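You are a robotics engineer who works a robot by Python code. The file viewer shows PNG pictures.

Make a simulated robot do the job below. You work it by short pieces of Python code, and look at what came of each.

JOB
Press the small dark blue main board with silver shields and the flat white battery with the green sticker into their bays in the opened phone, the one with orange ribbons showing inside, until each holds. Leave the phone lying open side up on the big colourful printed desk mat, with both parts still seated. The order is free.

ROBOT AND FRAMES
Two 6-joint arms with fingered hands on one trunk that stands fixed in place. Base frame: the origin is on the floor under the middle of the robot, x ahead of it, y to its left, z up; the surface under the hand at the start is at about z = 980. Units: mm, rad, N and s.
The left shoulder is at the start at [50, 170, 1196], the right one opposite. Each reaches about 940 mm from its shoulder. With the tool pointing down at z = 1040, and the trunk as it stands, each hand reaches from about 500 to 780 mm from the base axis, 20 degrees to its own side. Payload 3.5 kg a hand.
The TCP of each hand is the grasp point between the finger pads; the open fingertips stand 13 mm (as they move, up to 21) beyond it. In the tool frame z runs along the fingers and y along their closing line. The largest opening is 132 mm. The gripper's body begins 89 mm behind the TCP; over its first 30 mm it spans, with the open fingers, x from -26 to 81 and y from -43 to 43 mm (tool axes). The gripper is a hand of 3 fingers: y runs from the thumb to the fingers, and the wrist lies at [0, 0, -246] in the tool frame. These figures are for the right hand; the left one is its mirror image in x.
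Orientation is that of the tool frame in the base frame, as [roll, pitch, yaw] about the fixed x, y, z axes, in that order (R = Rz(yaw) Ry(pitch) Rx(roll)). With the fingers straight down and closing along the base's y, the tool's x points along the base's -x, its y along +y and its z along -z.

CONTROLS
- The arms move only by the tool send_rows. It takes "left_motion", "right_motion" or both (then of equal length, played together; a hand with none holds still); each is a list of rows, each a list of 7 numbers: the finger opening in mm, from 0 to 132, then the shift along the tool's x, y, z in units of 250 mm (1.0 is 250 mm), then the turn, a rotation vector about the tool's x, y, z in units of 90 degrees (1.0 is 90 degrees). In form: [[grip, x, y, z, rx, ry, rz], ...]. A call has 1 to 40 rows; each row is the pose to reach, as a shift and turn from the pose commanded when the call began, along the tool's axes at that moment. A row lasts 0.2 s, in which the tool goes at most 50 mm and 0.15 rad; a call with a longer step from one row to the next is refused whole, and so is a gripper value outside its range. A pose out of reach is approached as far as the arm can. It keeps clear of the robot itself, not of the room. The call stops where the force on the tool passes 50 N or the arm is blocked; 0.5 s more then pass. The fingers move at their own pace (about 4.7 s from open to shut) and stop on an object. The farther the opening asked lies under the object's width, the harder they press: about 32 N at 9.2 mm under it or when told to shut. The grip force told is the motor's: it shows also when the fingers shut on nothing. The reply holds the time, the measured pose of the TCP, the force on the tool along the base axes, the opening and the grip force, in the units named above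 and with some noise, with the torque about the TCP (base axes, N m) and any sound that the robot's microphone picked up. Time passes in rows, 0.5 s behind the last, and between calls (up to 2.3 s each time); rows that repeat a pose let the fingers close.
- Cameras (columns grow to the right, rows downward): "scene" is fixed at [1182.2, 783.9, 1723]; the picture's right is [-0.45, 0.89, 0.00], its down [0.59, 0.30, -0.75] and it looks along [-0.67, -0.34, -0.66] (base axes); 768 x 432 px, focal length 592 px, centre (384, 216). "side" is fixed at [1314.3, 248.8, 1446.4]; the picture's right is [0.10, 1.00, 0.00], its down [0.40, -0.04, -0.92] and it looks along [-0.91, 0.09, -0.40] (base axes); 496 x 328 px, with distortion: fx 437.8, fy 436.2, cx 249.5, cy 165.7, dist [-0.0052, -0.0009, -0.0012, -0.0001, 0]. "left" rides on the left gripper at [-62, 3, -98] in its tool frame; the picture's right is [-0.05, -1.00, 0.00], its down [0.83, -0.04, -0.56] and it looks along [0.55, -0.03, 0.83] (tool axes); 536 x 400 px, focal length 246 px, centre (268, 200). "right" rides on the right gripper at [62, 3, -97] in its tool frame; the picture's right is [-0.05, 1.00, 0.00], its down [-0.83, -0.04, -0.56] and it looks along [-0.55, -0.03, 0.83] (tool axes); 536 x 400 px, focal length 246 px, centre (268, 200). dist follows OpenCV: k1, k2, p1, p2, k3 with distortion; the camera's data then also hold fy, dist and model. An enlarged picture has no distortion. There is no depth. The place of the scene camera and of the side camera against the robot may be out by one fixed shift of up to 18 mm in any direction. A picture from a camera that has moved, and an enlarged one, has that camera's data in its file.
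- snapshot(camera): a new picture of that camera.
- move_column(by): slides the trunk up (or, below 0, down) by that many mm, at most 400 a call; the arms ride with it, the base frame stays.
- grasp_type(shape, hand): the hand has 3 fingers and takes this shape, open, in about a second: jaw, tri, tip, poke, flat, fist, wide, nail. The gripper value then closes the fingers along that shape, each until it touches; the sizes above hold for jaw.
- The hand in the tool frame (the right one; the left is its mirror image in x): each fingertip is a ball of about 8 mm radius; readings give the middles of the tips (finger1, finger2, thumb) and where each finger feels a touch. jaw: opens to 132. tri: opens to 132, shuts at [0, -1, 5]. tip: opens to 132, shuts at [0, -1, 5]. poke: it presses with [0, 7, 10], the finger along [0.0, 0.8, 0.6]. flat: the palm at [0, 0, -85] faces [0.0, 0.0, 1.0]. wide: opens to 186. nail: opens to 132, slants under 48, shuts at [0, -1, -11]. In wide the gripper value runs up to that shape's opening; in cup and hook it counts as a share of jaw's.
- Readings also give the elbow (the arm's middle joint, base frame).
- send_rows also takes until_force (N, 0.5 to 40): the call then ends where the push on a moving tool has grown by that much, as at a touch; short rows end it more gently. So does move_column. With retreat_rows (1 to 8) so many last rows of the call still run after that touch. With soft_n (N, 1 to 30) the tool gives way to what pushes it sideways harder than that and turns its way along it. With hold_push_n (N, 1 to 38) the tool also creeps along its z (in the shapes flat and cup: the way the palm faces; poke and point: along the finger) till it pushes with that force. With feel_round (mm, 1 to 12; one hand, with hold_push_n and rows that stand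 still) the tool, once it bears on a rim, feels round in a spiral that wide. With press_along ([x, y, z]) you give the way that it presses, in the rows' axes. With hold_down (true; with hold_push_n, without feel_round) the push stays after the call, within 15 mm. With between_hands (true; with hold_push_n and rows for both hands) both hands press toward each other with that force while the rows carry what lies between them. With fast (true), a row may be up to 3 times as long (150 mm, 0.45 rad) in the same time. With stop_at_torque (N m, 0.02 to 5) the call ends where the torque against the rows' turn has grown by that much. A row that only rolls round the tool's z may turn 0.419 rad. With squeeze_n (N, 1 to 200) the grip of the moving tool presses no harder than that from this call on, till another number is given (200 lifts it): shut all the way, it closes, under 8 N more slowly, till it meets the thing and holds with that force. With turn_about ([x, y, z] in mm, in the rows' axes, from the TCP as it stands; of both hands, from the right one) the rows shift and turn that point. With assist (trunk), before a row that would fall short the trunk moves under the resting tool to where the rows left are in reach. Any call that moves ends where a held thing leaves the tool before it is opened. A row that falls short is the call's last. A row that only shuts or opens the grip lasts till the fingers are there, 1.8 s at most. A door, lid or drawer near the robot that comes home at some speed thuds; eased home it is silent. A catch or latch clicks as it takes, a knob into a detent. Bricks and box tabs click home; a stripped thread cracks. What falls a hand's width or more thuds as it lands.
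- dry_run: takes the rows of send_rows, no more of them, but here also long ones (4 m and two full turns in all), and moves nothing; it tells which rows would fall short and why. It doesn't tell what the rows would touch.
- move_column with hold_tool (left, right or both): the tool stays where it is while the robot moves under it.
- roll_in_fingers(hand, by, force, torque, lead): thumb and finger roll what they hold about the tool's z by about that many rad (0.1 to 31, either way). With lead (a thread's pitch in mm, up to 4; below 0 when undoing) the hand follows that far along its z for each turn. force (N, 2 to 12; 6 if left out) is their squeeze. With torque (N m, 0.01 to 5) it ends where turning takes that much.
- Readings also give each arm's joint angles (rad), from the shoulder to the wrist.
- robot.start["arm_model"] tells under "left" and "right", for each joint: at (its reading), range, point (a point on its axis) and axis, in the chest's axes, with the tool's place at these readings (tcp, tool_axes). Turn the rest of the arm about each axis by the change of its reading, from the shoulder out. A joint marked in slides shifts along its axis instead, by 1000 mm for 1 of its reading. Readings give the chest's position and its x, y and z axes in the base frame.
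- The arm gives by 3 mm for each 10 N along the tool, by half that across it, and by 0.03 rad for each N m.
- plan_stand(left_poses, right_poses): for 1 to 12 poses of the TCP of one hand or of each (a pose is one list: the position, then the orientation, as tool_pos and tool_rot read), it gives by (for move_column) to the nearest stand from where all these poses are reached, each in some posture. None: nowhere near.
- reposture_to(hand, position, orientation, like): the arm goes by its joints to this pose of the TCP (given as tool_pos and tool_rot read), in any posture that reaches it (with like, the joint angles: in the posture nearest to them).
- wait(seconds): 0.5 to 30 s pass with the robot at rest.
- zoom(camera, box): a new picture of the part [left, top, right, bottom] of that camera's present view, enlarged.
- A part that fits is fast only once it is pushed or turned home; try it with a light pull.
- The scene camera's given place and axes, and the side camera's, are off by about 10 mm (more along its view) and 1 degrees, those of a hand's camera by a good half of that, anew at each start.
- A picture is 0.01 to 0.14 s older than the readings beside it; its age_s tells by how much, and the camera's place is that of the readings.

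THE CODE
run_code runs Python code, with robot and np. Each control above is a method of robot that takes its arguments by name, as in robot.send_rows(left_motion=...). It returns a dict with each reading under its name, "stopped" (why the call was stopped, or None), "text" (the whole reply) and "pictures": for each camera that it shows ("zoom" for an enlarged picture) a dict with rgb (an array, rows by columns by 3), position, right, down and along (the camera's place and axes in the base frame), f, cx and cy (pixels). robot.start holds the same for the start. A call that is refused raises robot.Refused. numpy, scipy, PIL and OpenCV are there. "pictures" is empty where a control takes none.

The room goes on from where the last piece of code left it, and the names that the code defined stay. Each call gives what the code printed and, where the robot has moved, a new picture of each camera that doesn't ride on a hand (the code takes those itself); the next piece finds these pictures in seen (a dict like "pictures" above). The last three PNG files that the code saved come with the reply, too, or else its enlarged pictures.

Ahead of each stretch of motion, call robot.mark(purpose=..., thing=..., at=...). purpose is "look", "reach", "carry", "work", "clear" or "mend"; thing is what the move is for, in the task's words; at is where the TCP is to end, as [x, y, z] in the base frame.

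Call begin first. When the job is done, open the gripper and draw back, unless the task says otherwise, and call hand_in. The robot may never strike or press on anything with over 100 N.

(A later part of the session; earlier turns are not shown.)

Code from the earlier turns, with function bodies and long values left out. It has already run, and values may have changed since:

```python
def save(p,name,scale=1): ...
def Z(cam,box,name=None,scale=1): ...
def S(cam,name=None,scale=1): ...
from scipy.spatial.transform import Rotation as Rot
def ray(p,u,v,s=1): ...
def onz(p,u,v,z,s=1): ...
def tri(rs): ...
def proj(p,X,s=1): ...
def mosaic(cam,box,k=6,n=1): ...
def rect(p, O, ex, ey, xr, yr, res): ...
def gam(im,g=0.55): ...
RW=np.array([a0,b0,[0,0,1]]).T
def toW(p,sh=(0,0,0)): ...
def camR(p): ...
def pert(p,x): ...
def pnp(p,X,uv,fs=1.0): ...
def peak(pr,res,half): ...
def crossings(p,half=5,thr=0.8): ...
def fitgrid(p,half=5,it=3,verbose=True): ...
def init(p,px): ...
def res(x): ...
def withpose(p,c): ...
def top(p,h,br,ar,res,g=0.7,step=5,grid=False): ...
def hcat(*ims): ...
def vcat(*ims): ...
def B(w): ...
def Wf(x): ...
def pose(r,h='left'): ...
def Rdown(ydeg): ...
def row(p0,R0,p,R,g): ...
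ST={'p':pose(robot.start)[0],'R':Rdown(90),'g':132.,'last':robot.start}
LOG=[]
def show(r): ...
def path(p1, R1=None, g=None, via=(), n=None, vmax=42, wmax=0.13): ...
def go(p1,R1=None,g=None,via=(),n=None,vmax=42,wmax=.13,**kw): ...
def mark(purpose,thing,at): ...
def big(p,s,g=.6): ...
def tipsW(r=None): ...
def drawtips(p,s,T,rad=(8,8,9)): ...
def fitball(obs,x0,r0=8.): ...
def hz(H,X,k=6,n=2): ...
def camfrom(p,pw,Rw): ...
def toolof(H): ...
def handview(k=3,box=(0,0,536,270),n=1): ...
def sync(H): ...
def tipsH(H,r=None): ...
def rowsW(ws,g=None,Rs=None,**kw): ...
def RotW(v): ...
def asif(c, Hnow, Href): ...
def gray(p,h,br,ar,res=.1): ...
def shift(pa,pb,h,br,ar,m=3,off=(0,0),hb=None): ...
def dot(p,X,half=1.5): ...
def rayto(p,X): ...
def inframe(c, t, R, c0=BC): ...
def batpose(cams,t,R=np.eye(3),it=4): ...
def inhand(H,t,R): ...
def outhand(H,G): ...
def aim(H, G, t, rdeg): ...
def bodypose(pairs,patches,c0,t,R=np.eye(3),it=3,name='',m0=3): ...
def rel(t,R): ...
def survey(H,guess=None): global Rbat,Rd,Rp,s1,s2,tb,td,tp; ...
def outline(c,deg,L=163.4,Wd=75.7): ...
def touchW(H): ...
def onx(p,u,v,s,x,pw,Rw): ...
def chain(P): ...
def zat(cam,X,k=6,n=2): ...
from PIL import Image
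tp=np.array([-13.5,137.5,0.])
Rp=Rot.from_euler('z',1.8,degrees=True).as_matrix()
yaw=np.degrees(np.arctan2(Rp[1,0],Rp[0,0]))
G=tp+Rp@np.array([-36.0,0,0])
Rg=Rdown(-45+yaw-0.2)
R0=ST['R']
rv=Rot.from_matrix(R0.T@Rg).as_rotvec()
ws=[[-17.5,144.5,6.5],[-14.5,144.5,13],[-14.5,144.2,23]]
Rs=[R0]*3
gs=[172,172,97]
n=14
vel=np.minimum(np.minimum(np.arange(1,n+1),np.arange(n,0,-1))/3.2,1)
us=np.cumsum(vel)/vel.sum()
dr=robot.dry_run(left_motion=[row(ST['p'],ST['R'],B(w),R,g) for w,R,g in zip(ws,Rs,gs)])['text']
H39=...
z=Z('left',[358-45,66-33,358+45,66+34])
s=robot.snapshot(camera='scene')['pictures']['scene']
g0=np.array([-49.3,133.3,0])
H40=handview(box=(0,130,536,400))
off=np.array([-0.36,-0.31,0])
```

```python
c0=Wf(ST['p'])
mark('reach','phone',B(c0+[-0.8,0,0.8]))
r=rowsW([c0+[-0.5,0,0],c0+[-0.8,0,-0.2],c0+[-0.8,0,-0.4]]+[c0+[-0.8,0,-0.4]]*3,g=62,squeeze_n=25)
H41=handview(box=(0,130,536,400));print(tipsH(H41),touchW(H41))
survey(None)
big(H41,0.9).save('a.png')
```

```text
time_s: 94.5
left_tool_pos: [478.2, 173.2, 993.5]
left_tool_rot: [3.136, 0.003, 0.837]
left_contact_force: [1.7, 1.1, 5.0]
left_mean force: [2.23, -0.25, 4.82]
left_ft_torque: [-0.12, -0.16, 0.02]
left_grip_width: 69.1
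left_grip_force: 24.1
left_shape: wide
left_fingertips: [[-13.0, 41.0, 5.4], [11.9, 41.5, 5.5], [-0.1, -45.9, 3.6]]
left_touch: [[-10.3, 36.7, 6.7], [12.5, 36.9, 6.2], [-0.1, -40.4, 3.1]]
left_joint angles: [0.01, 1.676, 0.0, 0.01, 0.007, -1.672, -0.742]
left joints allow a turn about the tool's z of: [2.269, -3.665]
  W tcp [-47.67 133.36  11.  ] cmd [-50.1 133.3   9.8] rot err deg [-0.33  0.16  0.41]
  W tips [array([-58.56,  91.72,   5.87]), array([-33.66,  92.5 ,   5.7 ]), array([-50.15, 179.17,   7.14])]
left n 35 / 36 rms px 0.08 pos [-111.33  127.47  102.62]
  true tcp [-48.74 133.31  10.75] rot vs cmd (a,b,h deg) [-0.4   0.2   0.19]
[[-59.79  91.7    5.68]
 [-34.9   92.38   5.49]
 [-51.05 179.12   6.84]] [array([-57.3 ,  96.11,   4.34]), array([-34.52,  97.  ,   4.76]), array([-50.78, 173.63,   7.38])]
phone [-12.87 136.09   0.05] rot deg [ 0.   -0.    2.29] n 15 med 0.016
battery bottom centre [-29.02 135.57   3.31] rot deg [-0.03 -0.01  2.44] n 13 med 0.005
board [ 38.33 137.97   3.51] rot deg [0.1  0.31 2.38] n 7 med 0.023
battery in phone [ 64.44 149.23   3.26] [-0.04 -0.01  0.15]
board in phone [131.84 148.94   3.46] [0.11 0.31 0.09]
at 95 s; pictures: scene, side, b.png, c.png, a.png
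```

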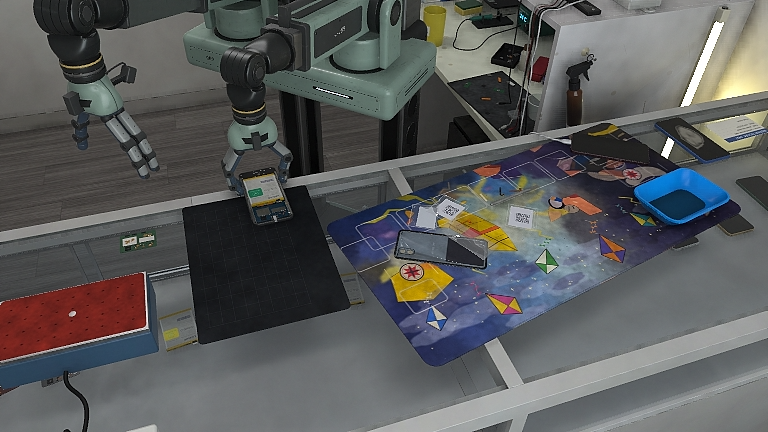

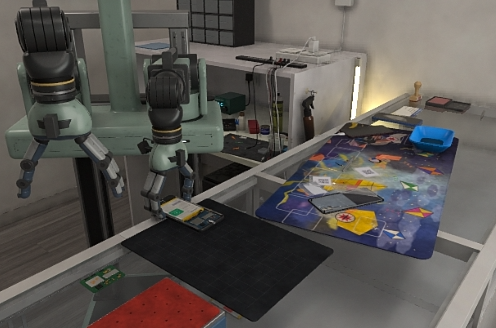

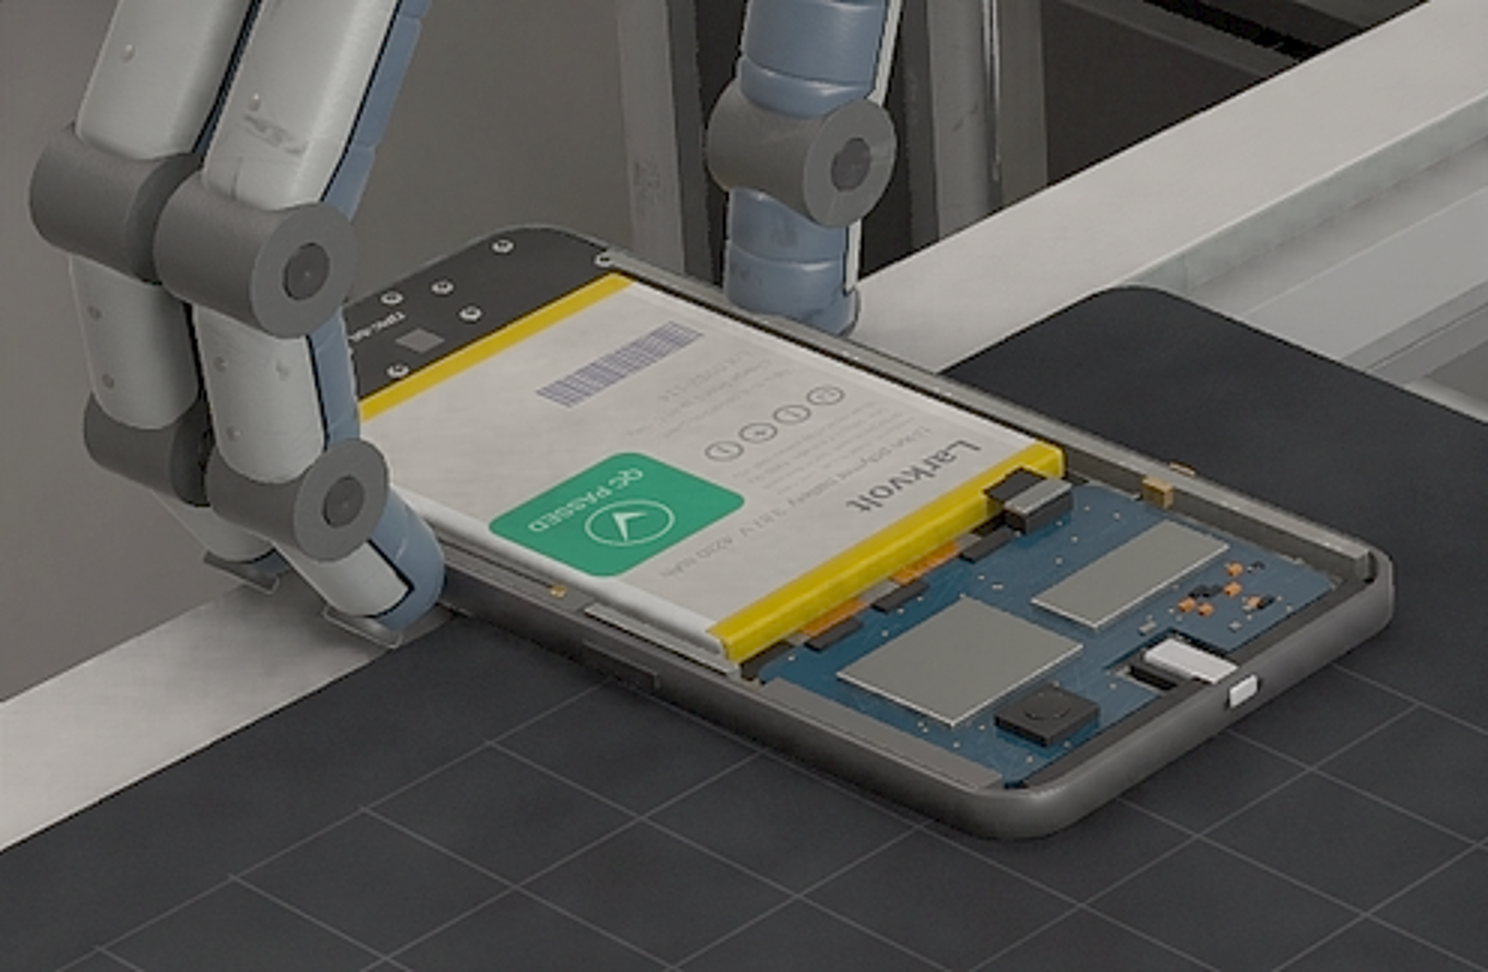

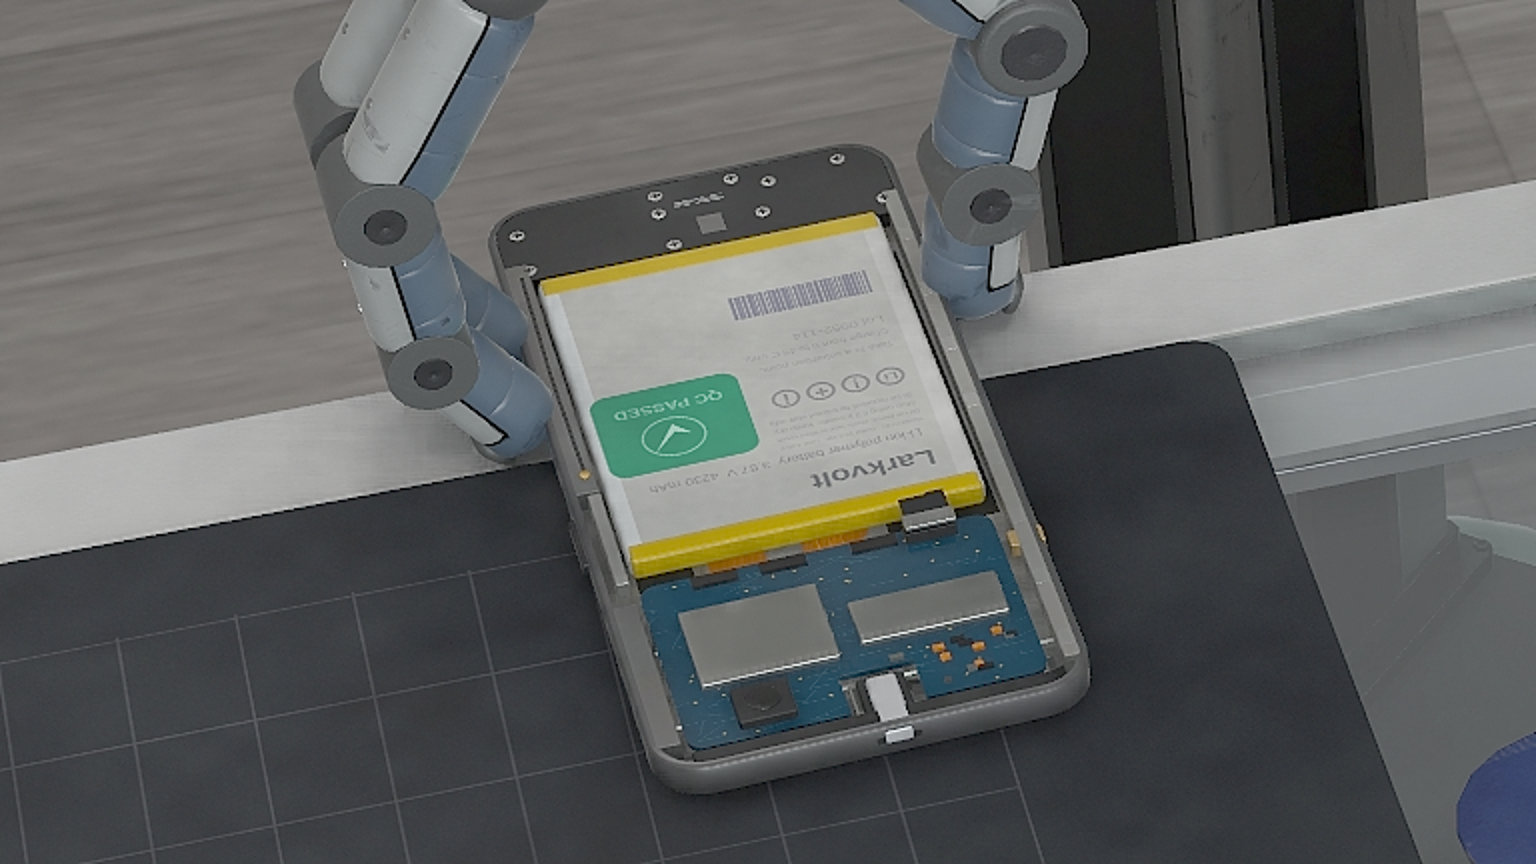

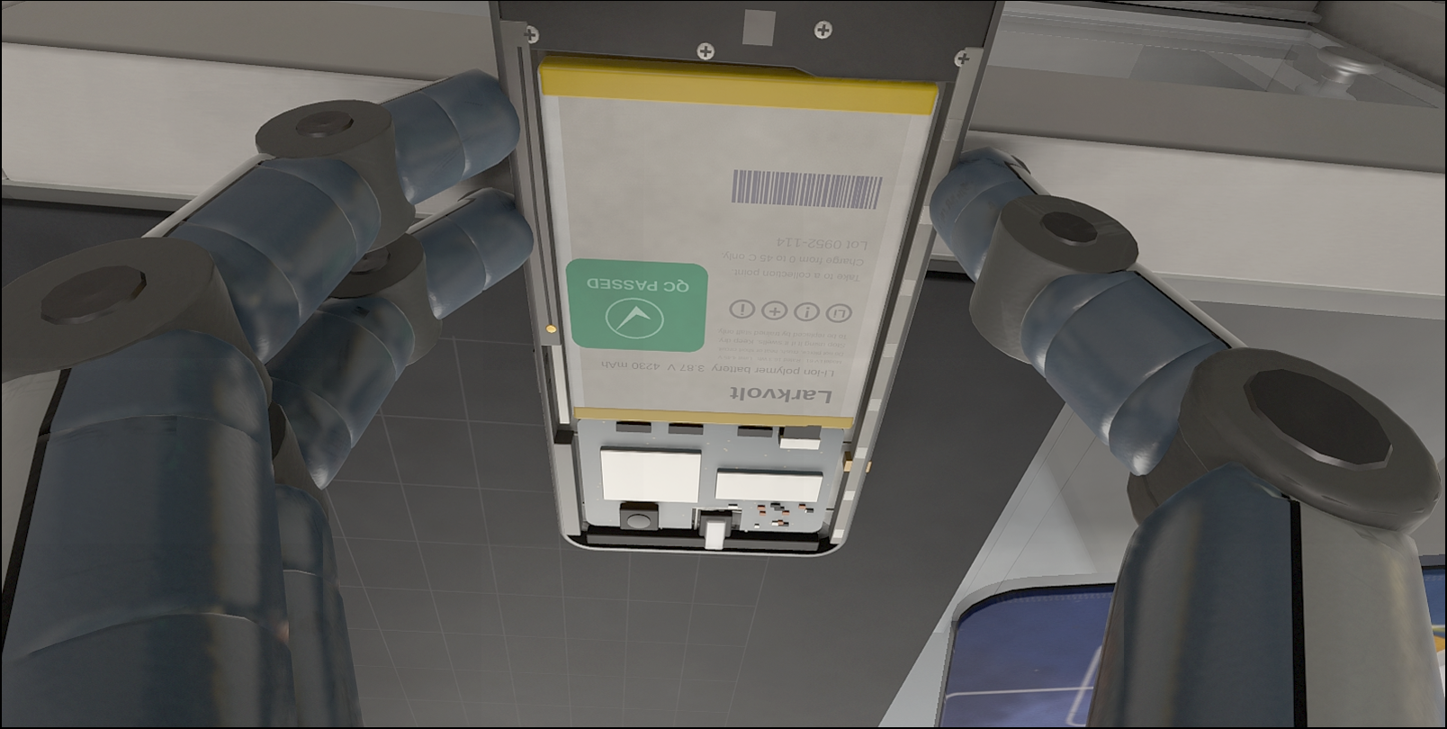

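```python
c0=Wf(ST['p']);a0,b0=c0[:2]
ws=[[a0,b0,12],[a0,b0,15.5],[a0+1,b0,19.5],[a0+5,b0+1.5,23],[a0+13,b0+5,25.5],[a0+25,b0+11,27],[a0+39,b0+18,28],[a0+52,b0+24.5,28],[a0+61,b0+29,28],[a0+65,b0+31,28]]
mark('carry','phone',B([322,352,12]))
r=rowsW(ws)
H42=handview(box=(0,130,536,400));print(tipsH(H42),touchW(H42))
tp=tp+(toolof(H42)[0]-toolof(H41)[0])
big(H42,0.9).save('a.png')
survey(None)
```

```text
time_s: 97.0
left_tool_pos: [500.8, 241.4, 1009.9]
left_tool_rot: [-3.14, 0.007, 0.838]
left_contact_force: [-0.1, -0.2, -0.7]
left_ft_torque: [-0.02, 0.02, -0.02]
left_grip_width: 68.8
left_grip_force: 24.2
left_shape: wide
left_fingertips: [[-12.1, 39.4, 5.5], [11.9, 41.5, 5.5], [-0.1, -45.9, 3.6]]
left_touch: [[-10.8, 35.4, 4.8], [12.2, 36.7, 4.6], [-0.6, -40.5, 3.4]]
left_joint angles: [0.157, 1.705, 0.0, 0.042, 0.003, -1.71, -0.89]
left joints allow a turn about the tool's z of: [2.094, -3.84]
  W tcp [ 16.53 165.61  27.4 ] cmd [ 14.9 164.3  28. ] rot err deg [0.07 0.41 0.47]
  W tips [array([  6.48, 125.63,  21.92]), array([ 30.56, 124.8 ,  21.75]), array([ 13.99, 211.44,  23.87])]
left n 38 / 43 rms px 0.11 pos [-47.22 159.01 119.28]
  true tcp [ 15.01 165.44  27.21] rot vs cmd (a,b,h deg) [-0.01  0.43  0.16]
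[[  4.74 125.52  21.8 ]
 [ 28.81 124.55  21.62]
 [ 12.72 211.29  23.62]] [array([  5.86, 129.57,  22.49]), array([ 28.89, 129.36,  22.52]), array([ 12.47, 205.87,  23.83])]
phone [ 50.41 168.57  14.36] rot deg [0.29 3.37 2.37] n 14 med 0.015
battery bottom centre [ 34.53 168.01  18.58] rot deg [0.26 3.37 2.52] n 13 med 0.013
board [101.29 170.98  14.47] rot deg [0.43 3.62 2.4 ] n 10 med 0.021
battery in phone [ 64.49 149.22   3.28] [-0.03  0.    0.15]
board in phone [131.44 149.4    3.09] [0.15 0.24 0.03]
at 97 s; pictures: scene, side, a.png, b.png, c.png
```

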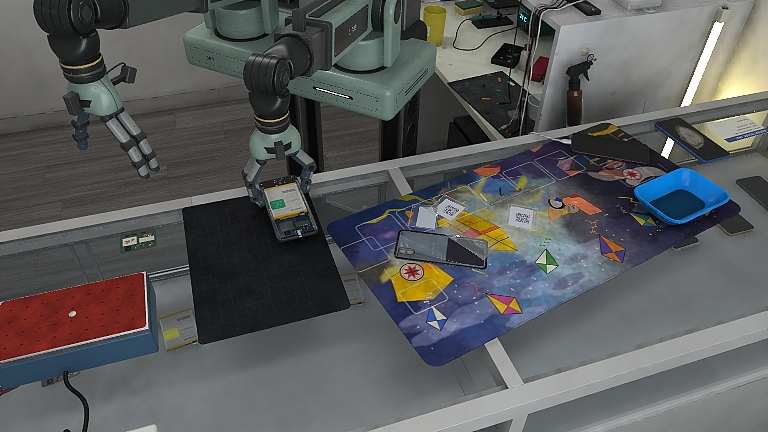

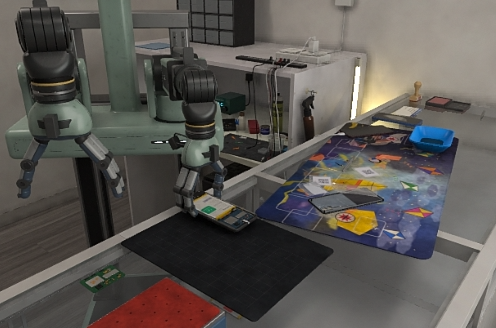

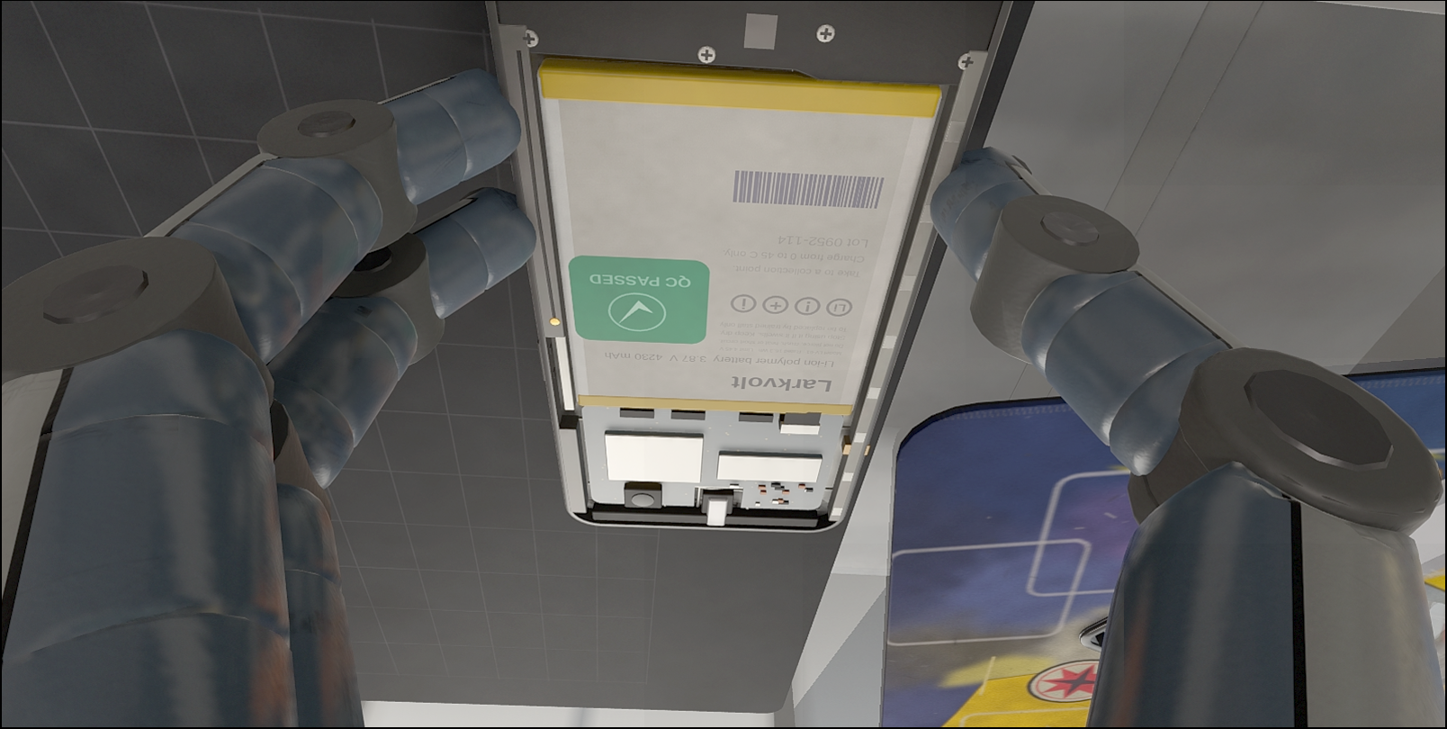

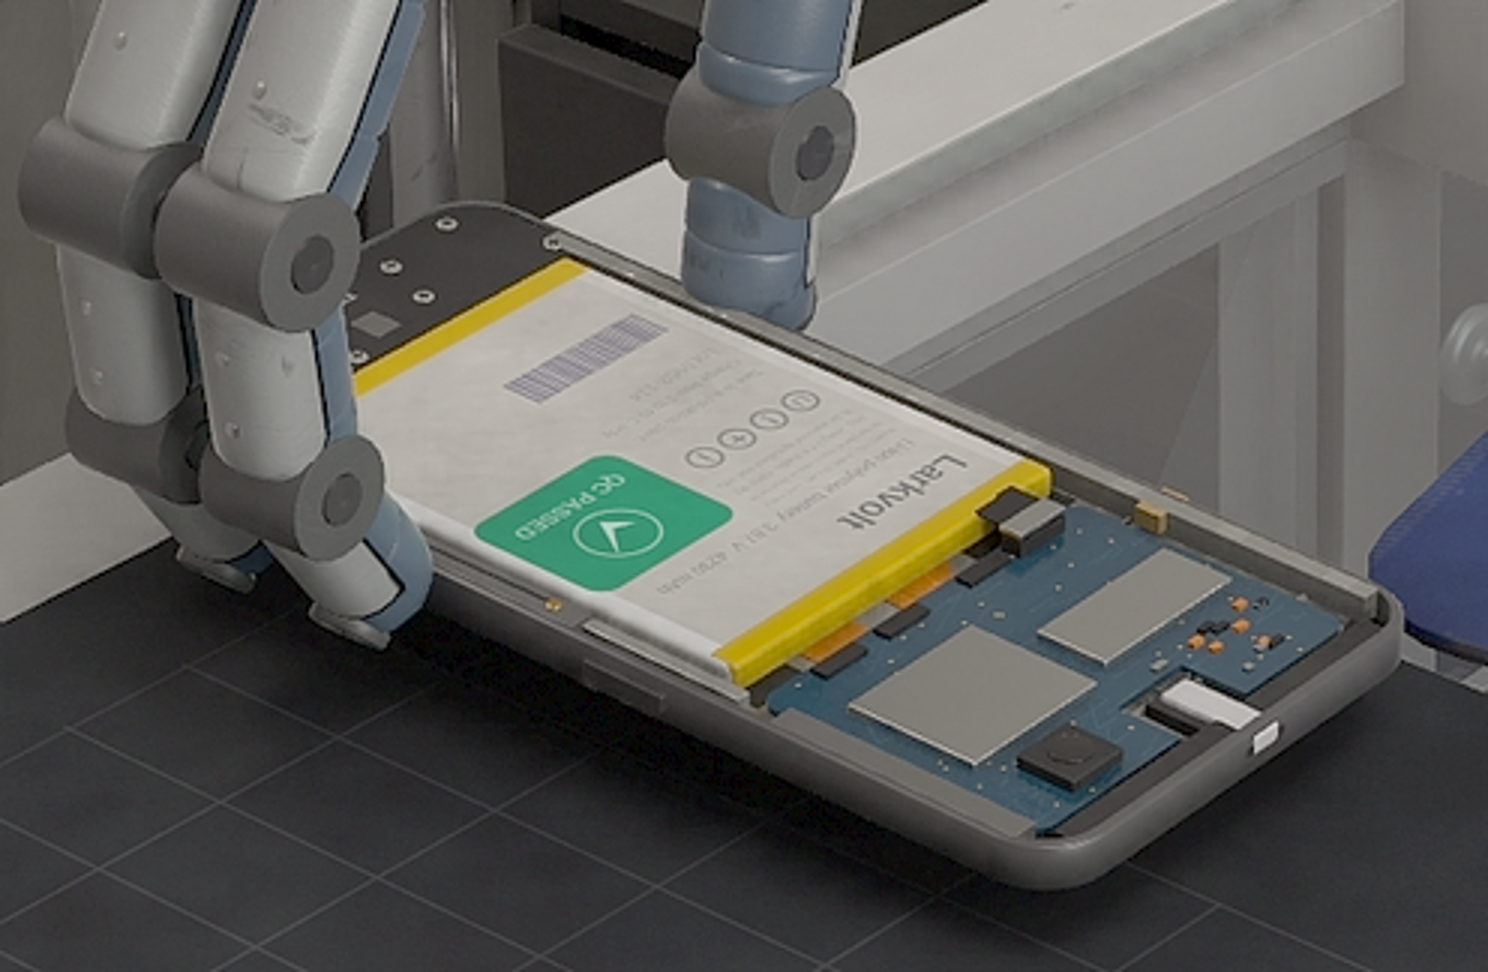

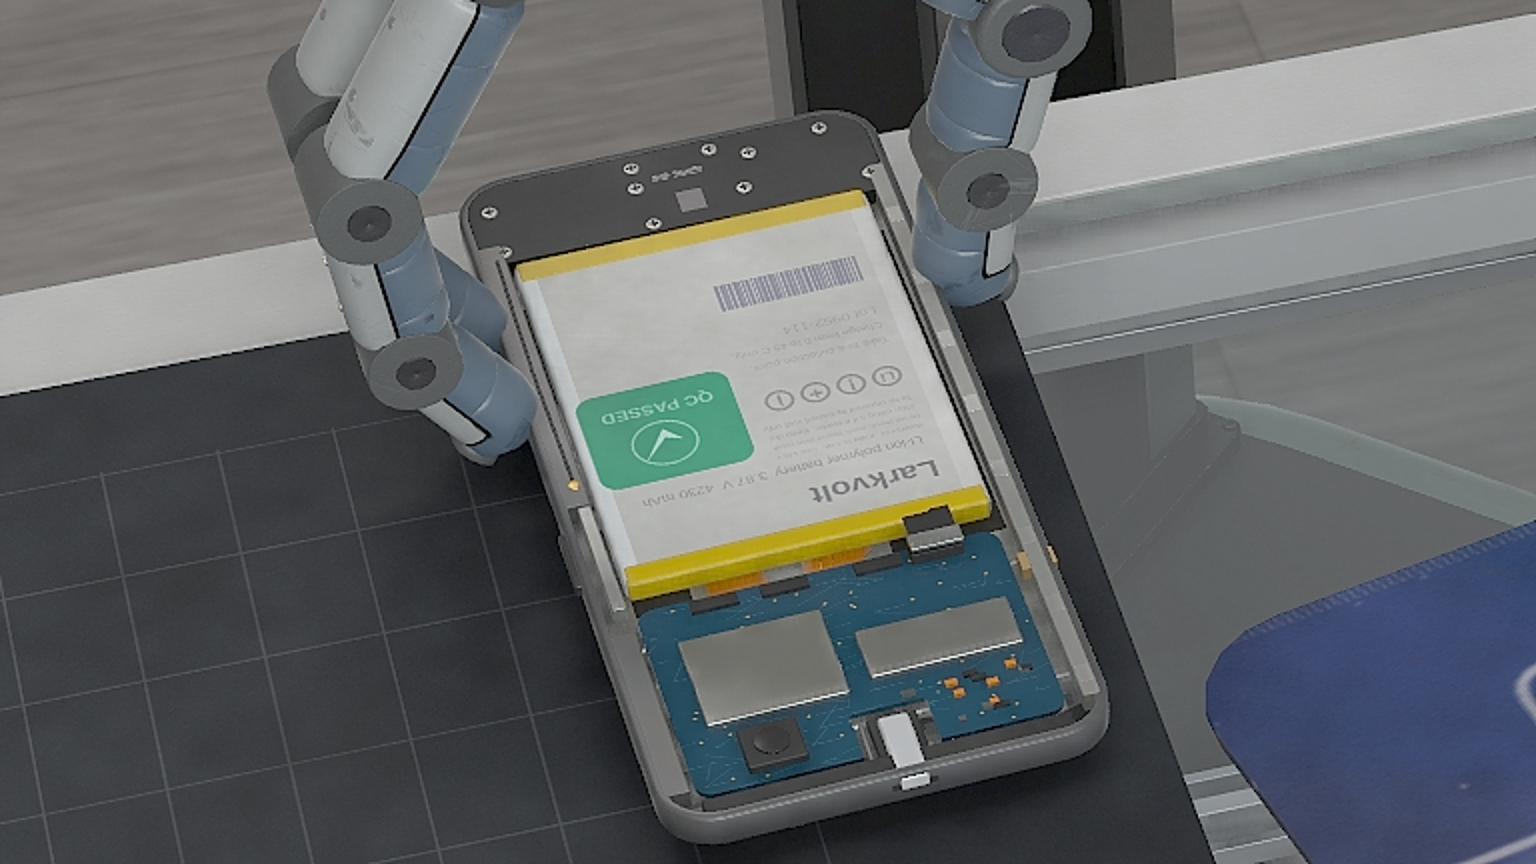

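```python
p42,R42=pose(ST['last']);relp=(RW.T@R42).T@(tp-Wf(p42));relR=(RW.T@R42).T@Rp;print(relp)
YD=78.;u=np.array([np.cos(np.radians(YD)),np.sin(np.radians(YD)),0]);v=np.array([-u[1],u[0],0])
Rdest=RotW(-2.0*v)@Rdown(-45+YD)
TD=np.array([338,390,0.])-35.5*u-2*v
via=[B([70,180,48]),B([290,260,52])]
rows,_,_,_=path(B(TD+[0,0,29]),Rdest,None,via,n=19)
dr=robot.dry_run(left_motion=rows+[row(ST['p'],ST['R'],B(TD+[0,0,12]),Rdest,62)])['text'];print(len(rows),TD,dr)
if dr.startswith('every'):
    mark('carry','phone',B(TD+[0,0,14]))
    r=go(B(TD+[0,0,29]),Rdest,via=via,n=19)
    p,R=pose(r);tp=Wf(p)+RW.T@R@relp;Rp=RW.T@R@relR;print('guess',tp)
    big(robot.snapshot(camera='left')['pictures']['left'],2.5).save('a.png')
    try: survey(None)
    except Exception as e:
        print(e);big(zat('side',tp,3),3).save('b.png');big(zat('scene',tp,4),2).save('c.png')
    print('ends',tp+Rp@[81.7,0,0],tp+Rp@[-81.7,0,0])
```

```text
[34.08 -1.16 12.8 ]
19 [332.58 354.86   0.  ] every row is in reach
left fingertips at the last pose, as now bent (base frame): [[629.0, 614.0, 988.0], [617.0, 634.0, 988.0], [551.0, 576.0, 989.0]]
time_s: 101.3
left_tool_pos: [589.3, 603.1, 1010.6]
left_tool_rot: [-3.139, -0.039, 2.152]
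left_contact_force: [-0.2, 0.5, -1.9]
left_ft_torque: [-0.05, 0.0, 0.0]
left_grip_width: 68.8
left_grip_force: 23.8
left_shape: wide
left_fingertips: [[-12.4, 41.8, 5.0], [11.9, 41.5, 5.5], [-0.1, -45.9, 3.6]]
left_touch: [[-10.5, 34.5, 4.8], [11.7, 35.2, 4.5], [0.2, -40.2, 4.2]]
left_joint angles: [0.66, 1.66, 0.0, 0.272, -0.038, -1.658, -0.082]
left joints allow a turn about the tool's z of: [2.793, -2.967]
  W tcp [334.87 358.79  28.1 ] cmd [332.58 354.86  29.  ] rot err deg [0.26 0.1  0.31]
  W tips [array([373.32, 338.38,  22.51]), array([377.95, 362.23,  22.96]), array([289.92, 368.13,  24.62])]
guess [340.71 392.87  16.64]
phone [338.59 393.01  15.42] rot deg [-0.53  1.54 77.78] n 7 med 0.019
battery bottom centre [335.16 377.35  19.45] rot deg [-0.37  1.2  77.95] n 7 med 0.014
board [389.26 414.93  69.57] rot deg [-8.85  7.38 76.43] n 2 med 0.0
battery in phone [ 64.48 149.18   3.63] [-0.08 -0.34  0.16]
board in phone [111.39 104.71  55.32] [-2.58  9.06 -1.19]
ends [355.86 472.84  13.4 ] [321.33 313.18  17.43]
at 101 s; pictures: scene, side, a.png, b.png, c.png
```

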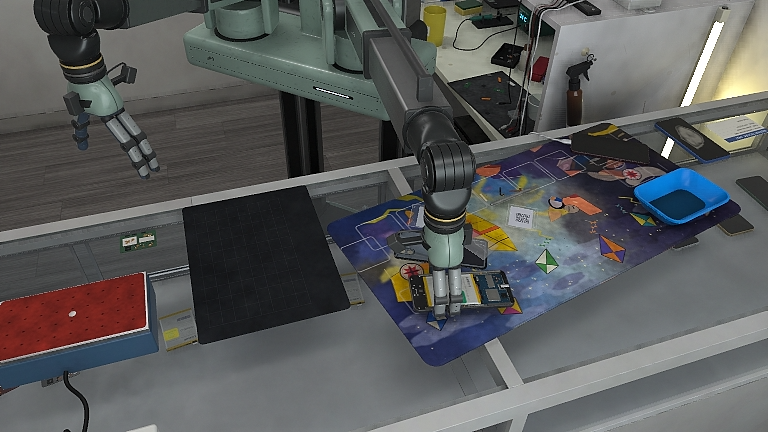

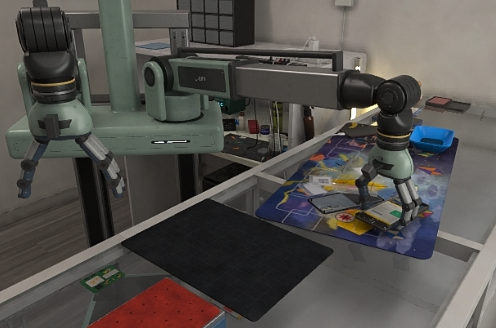

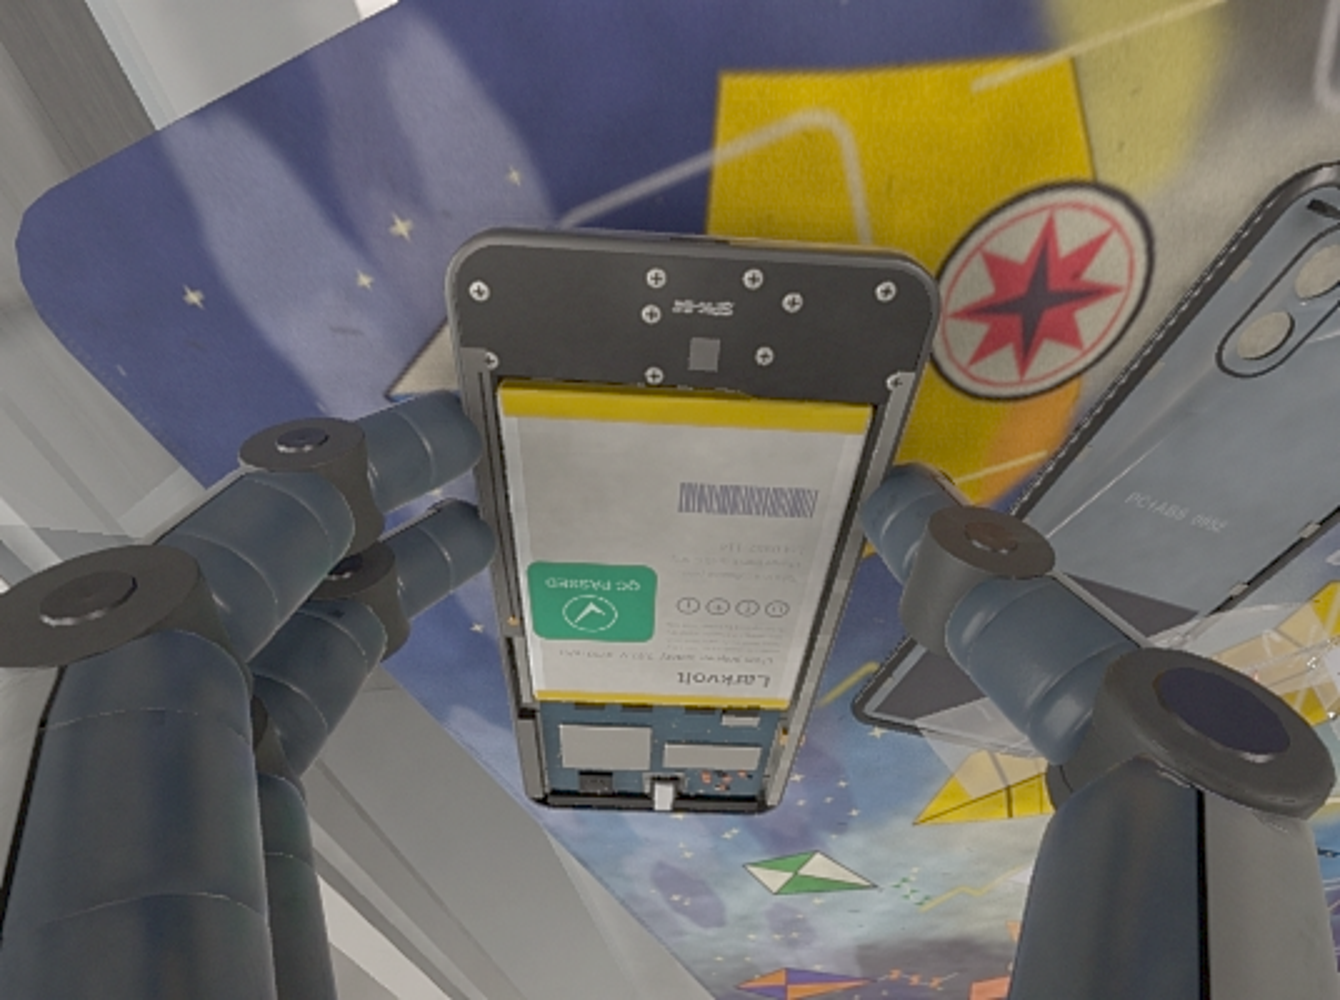

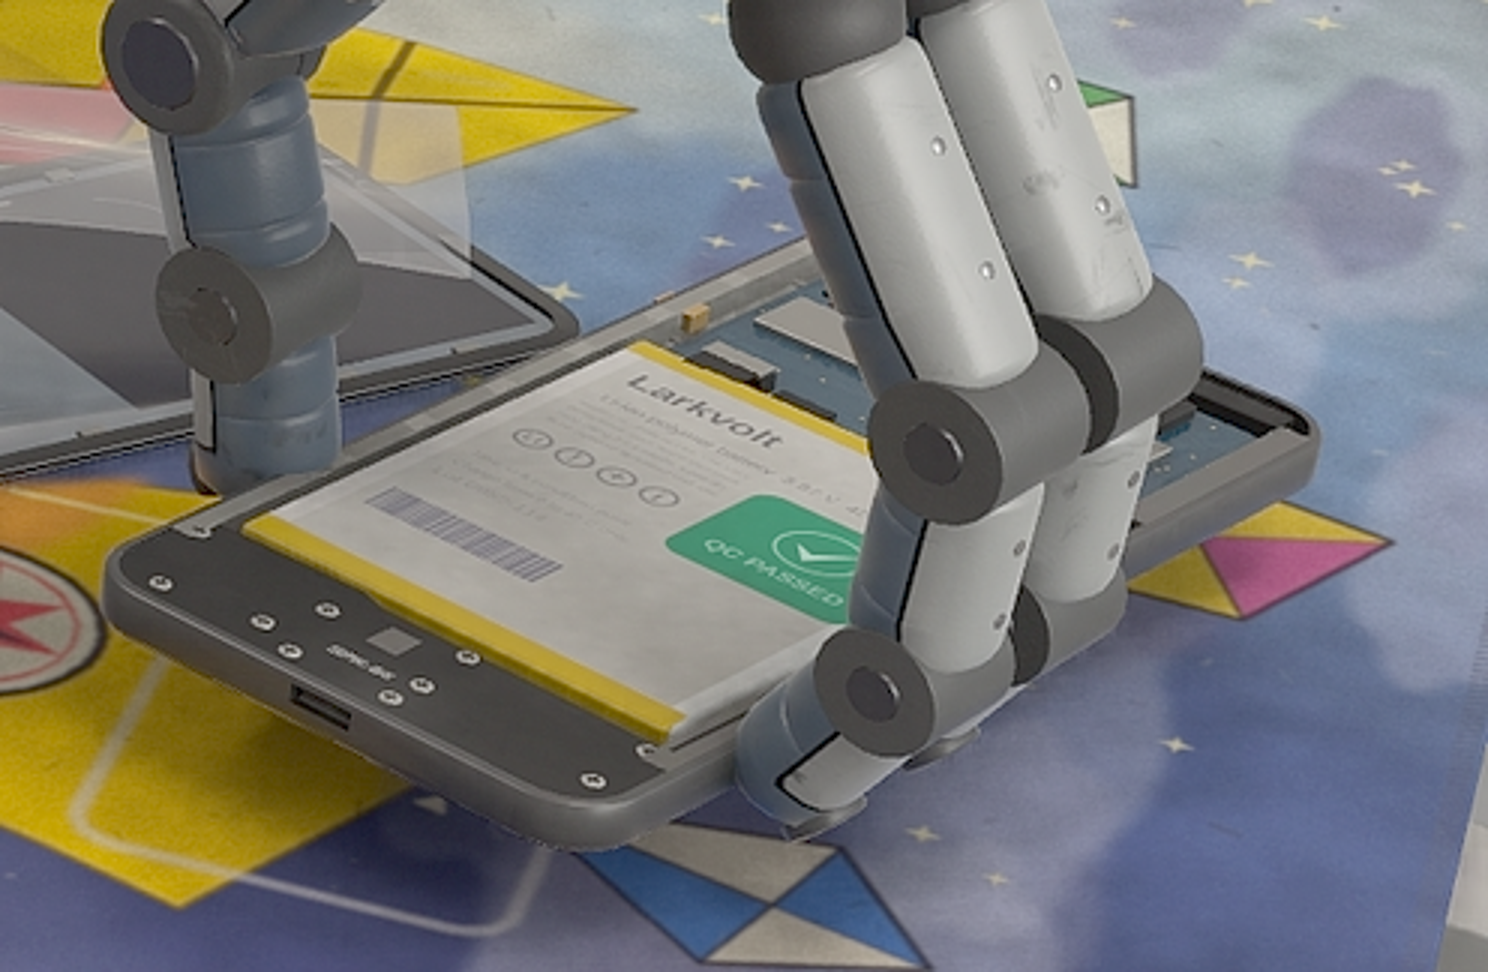

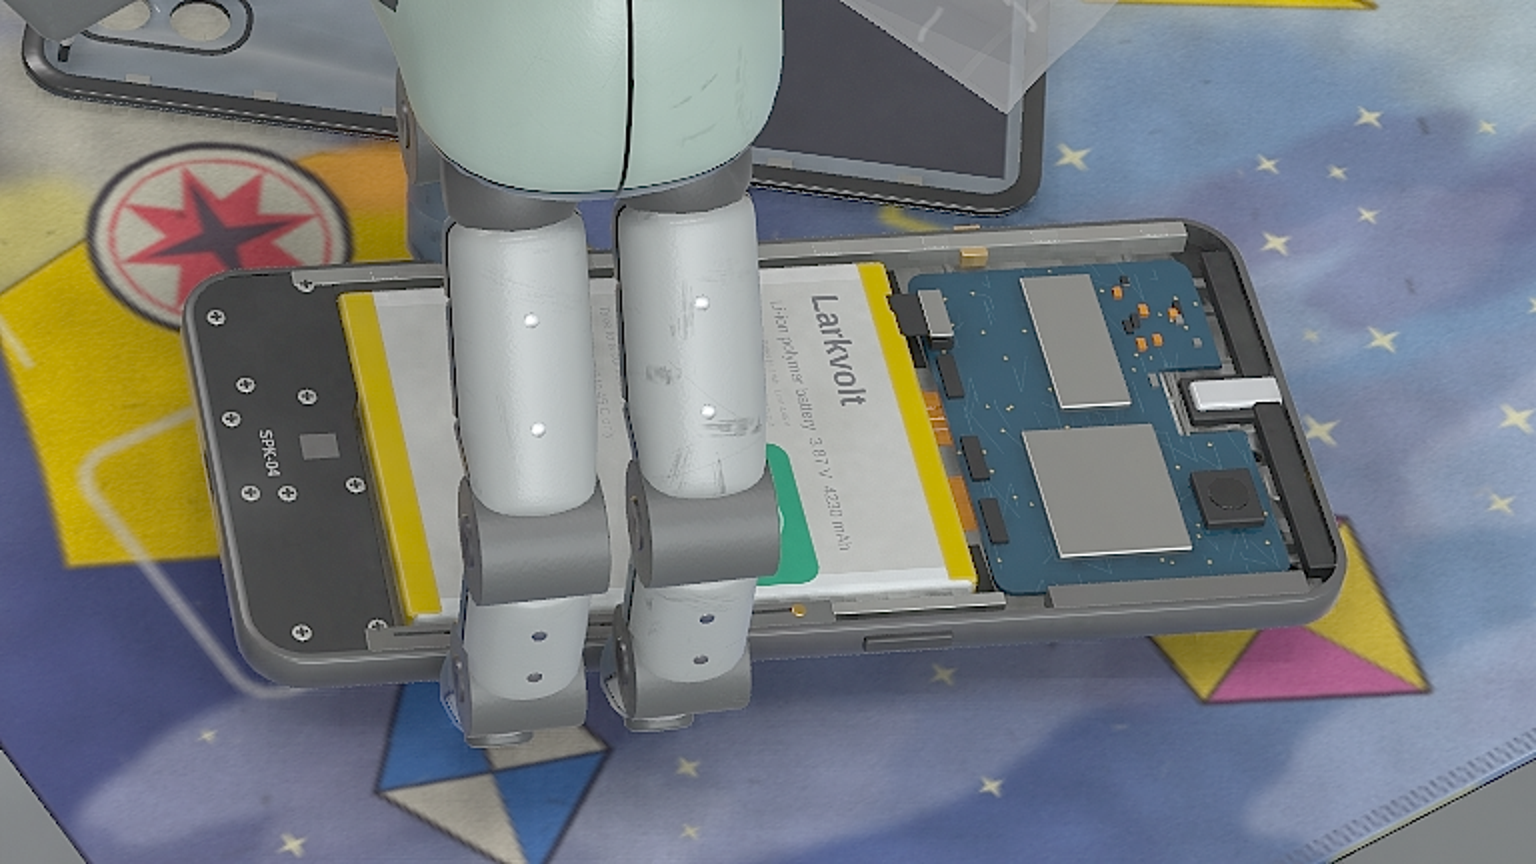

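```python
mark('carry','phone',B(TD+[0,0,14.5]))
r=rowsW([TD+[0,0,h] for h in (25,21,18,16.3,15,14,13)],until_force=3.5)
tp=tp+[0,0,Wf(pose(r)[0])[2]-28.1]
survey(None);print('ends',tp+Rp@[81.7,0,0],tp+Rp@[-81.7,0,0])
```

```text
time_s: 103.4
left_tool_pos: [589.7, 601.2, 998.2]
left_tool_rot: [-3.14, -0.034, 2.151]
left_contact_force: [-0.3, -0.7, -1.2]
left_ft_torque: [-0.06, -0.09, -0.03]
left_grip_width: 68.7
left_grip_force: 23.6
left_shape: wide
left_fingertips: [[-12.1, 39.7, 4.7], [11.9, 41.5, 5.5], [-0.1, -45.9, 3.6]]
left_touch: [[-11.1, 35.9, 5.5], [11.9, 35.7, 4.7], [-0.4, -40.1, 4.5]]
left_joint angles: [0.661, 1.642, 0.0, 0.272, -0.035, -1.639, -0.084]
left joints allow a turn about the tool's z of: [2.793, -2.967]
stopped in row 7 (left hand): the force on the tool changed by as much as was asked; the commanded pose now lies on the row's line, as far along as the tool got
  W tcp [333.81 357.16  15.7 ] cmd [333.81 357.16  15.7 ] rot err deg [-0.03  0.1   0.25]
  W tips [array([370.24, 337.39,  10.53]), array([376.89, 360.54,  10.54]), array([288.87, 366.53,  12.17])]
phone [338.57 393.42   2.55] rot deg [-0.67  1.67 77.83] n 9 med 0.022
battery bottom centre [335.28 377.73   6.49] rot deg [-0.69  1.5  77.85] n 8 med 0.006
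board [387.15 416.92  54.11] rot deg [-8.28  6.74 76.57] n 3 med 0.0
battery in phone [ 64.47 149.05   3.49] [-0.11 -0.11  0.02]
board in phone [112.36 107.02  52.82] [-2.52  8.09 -1.13]
ends [355.78 473.25   0.28] [321.37 313.58   4.82]
at 103 s; pictures: scene, side, b.png, c.png
```

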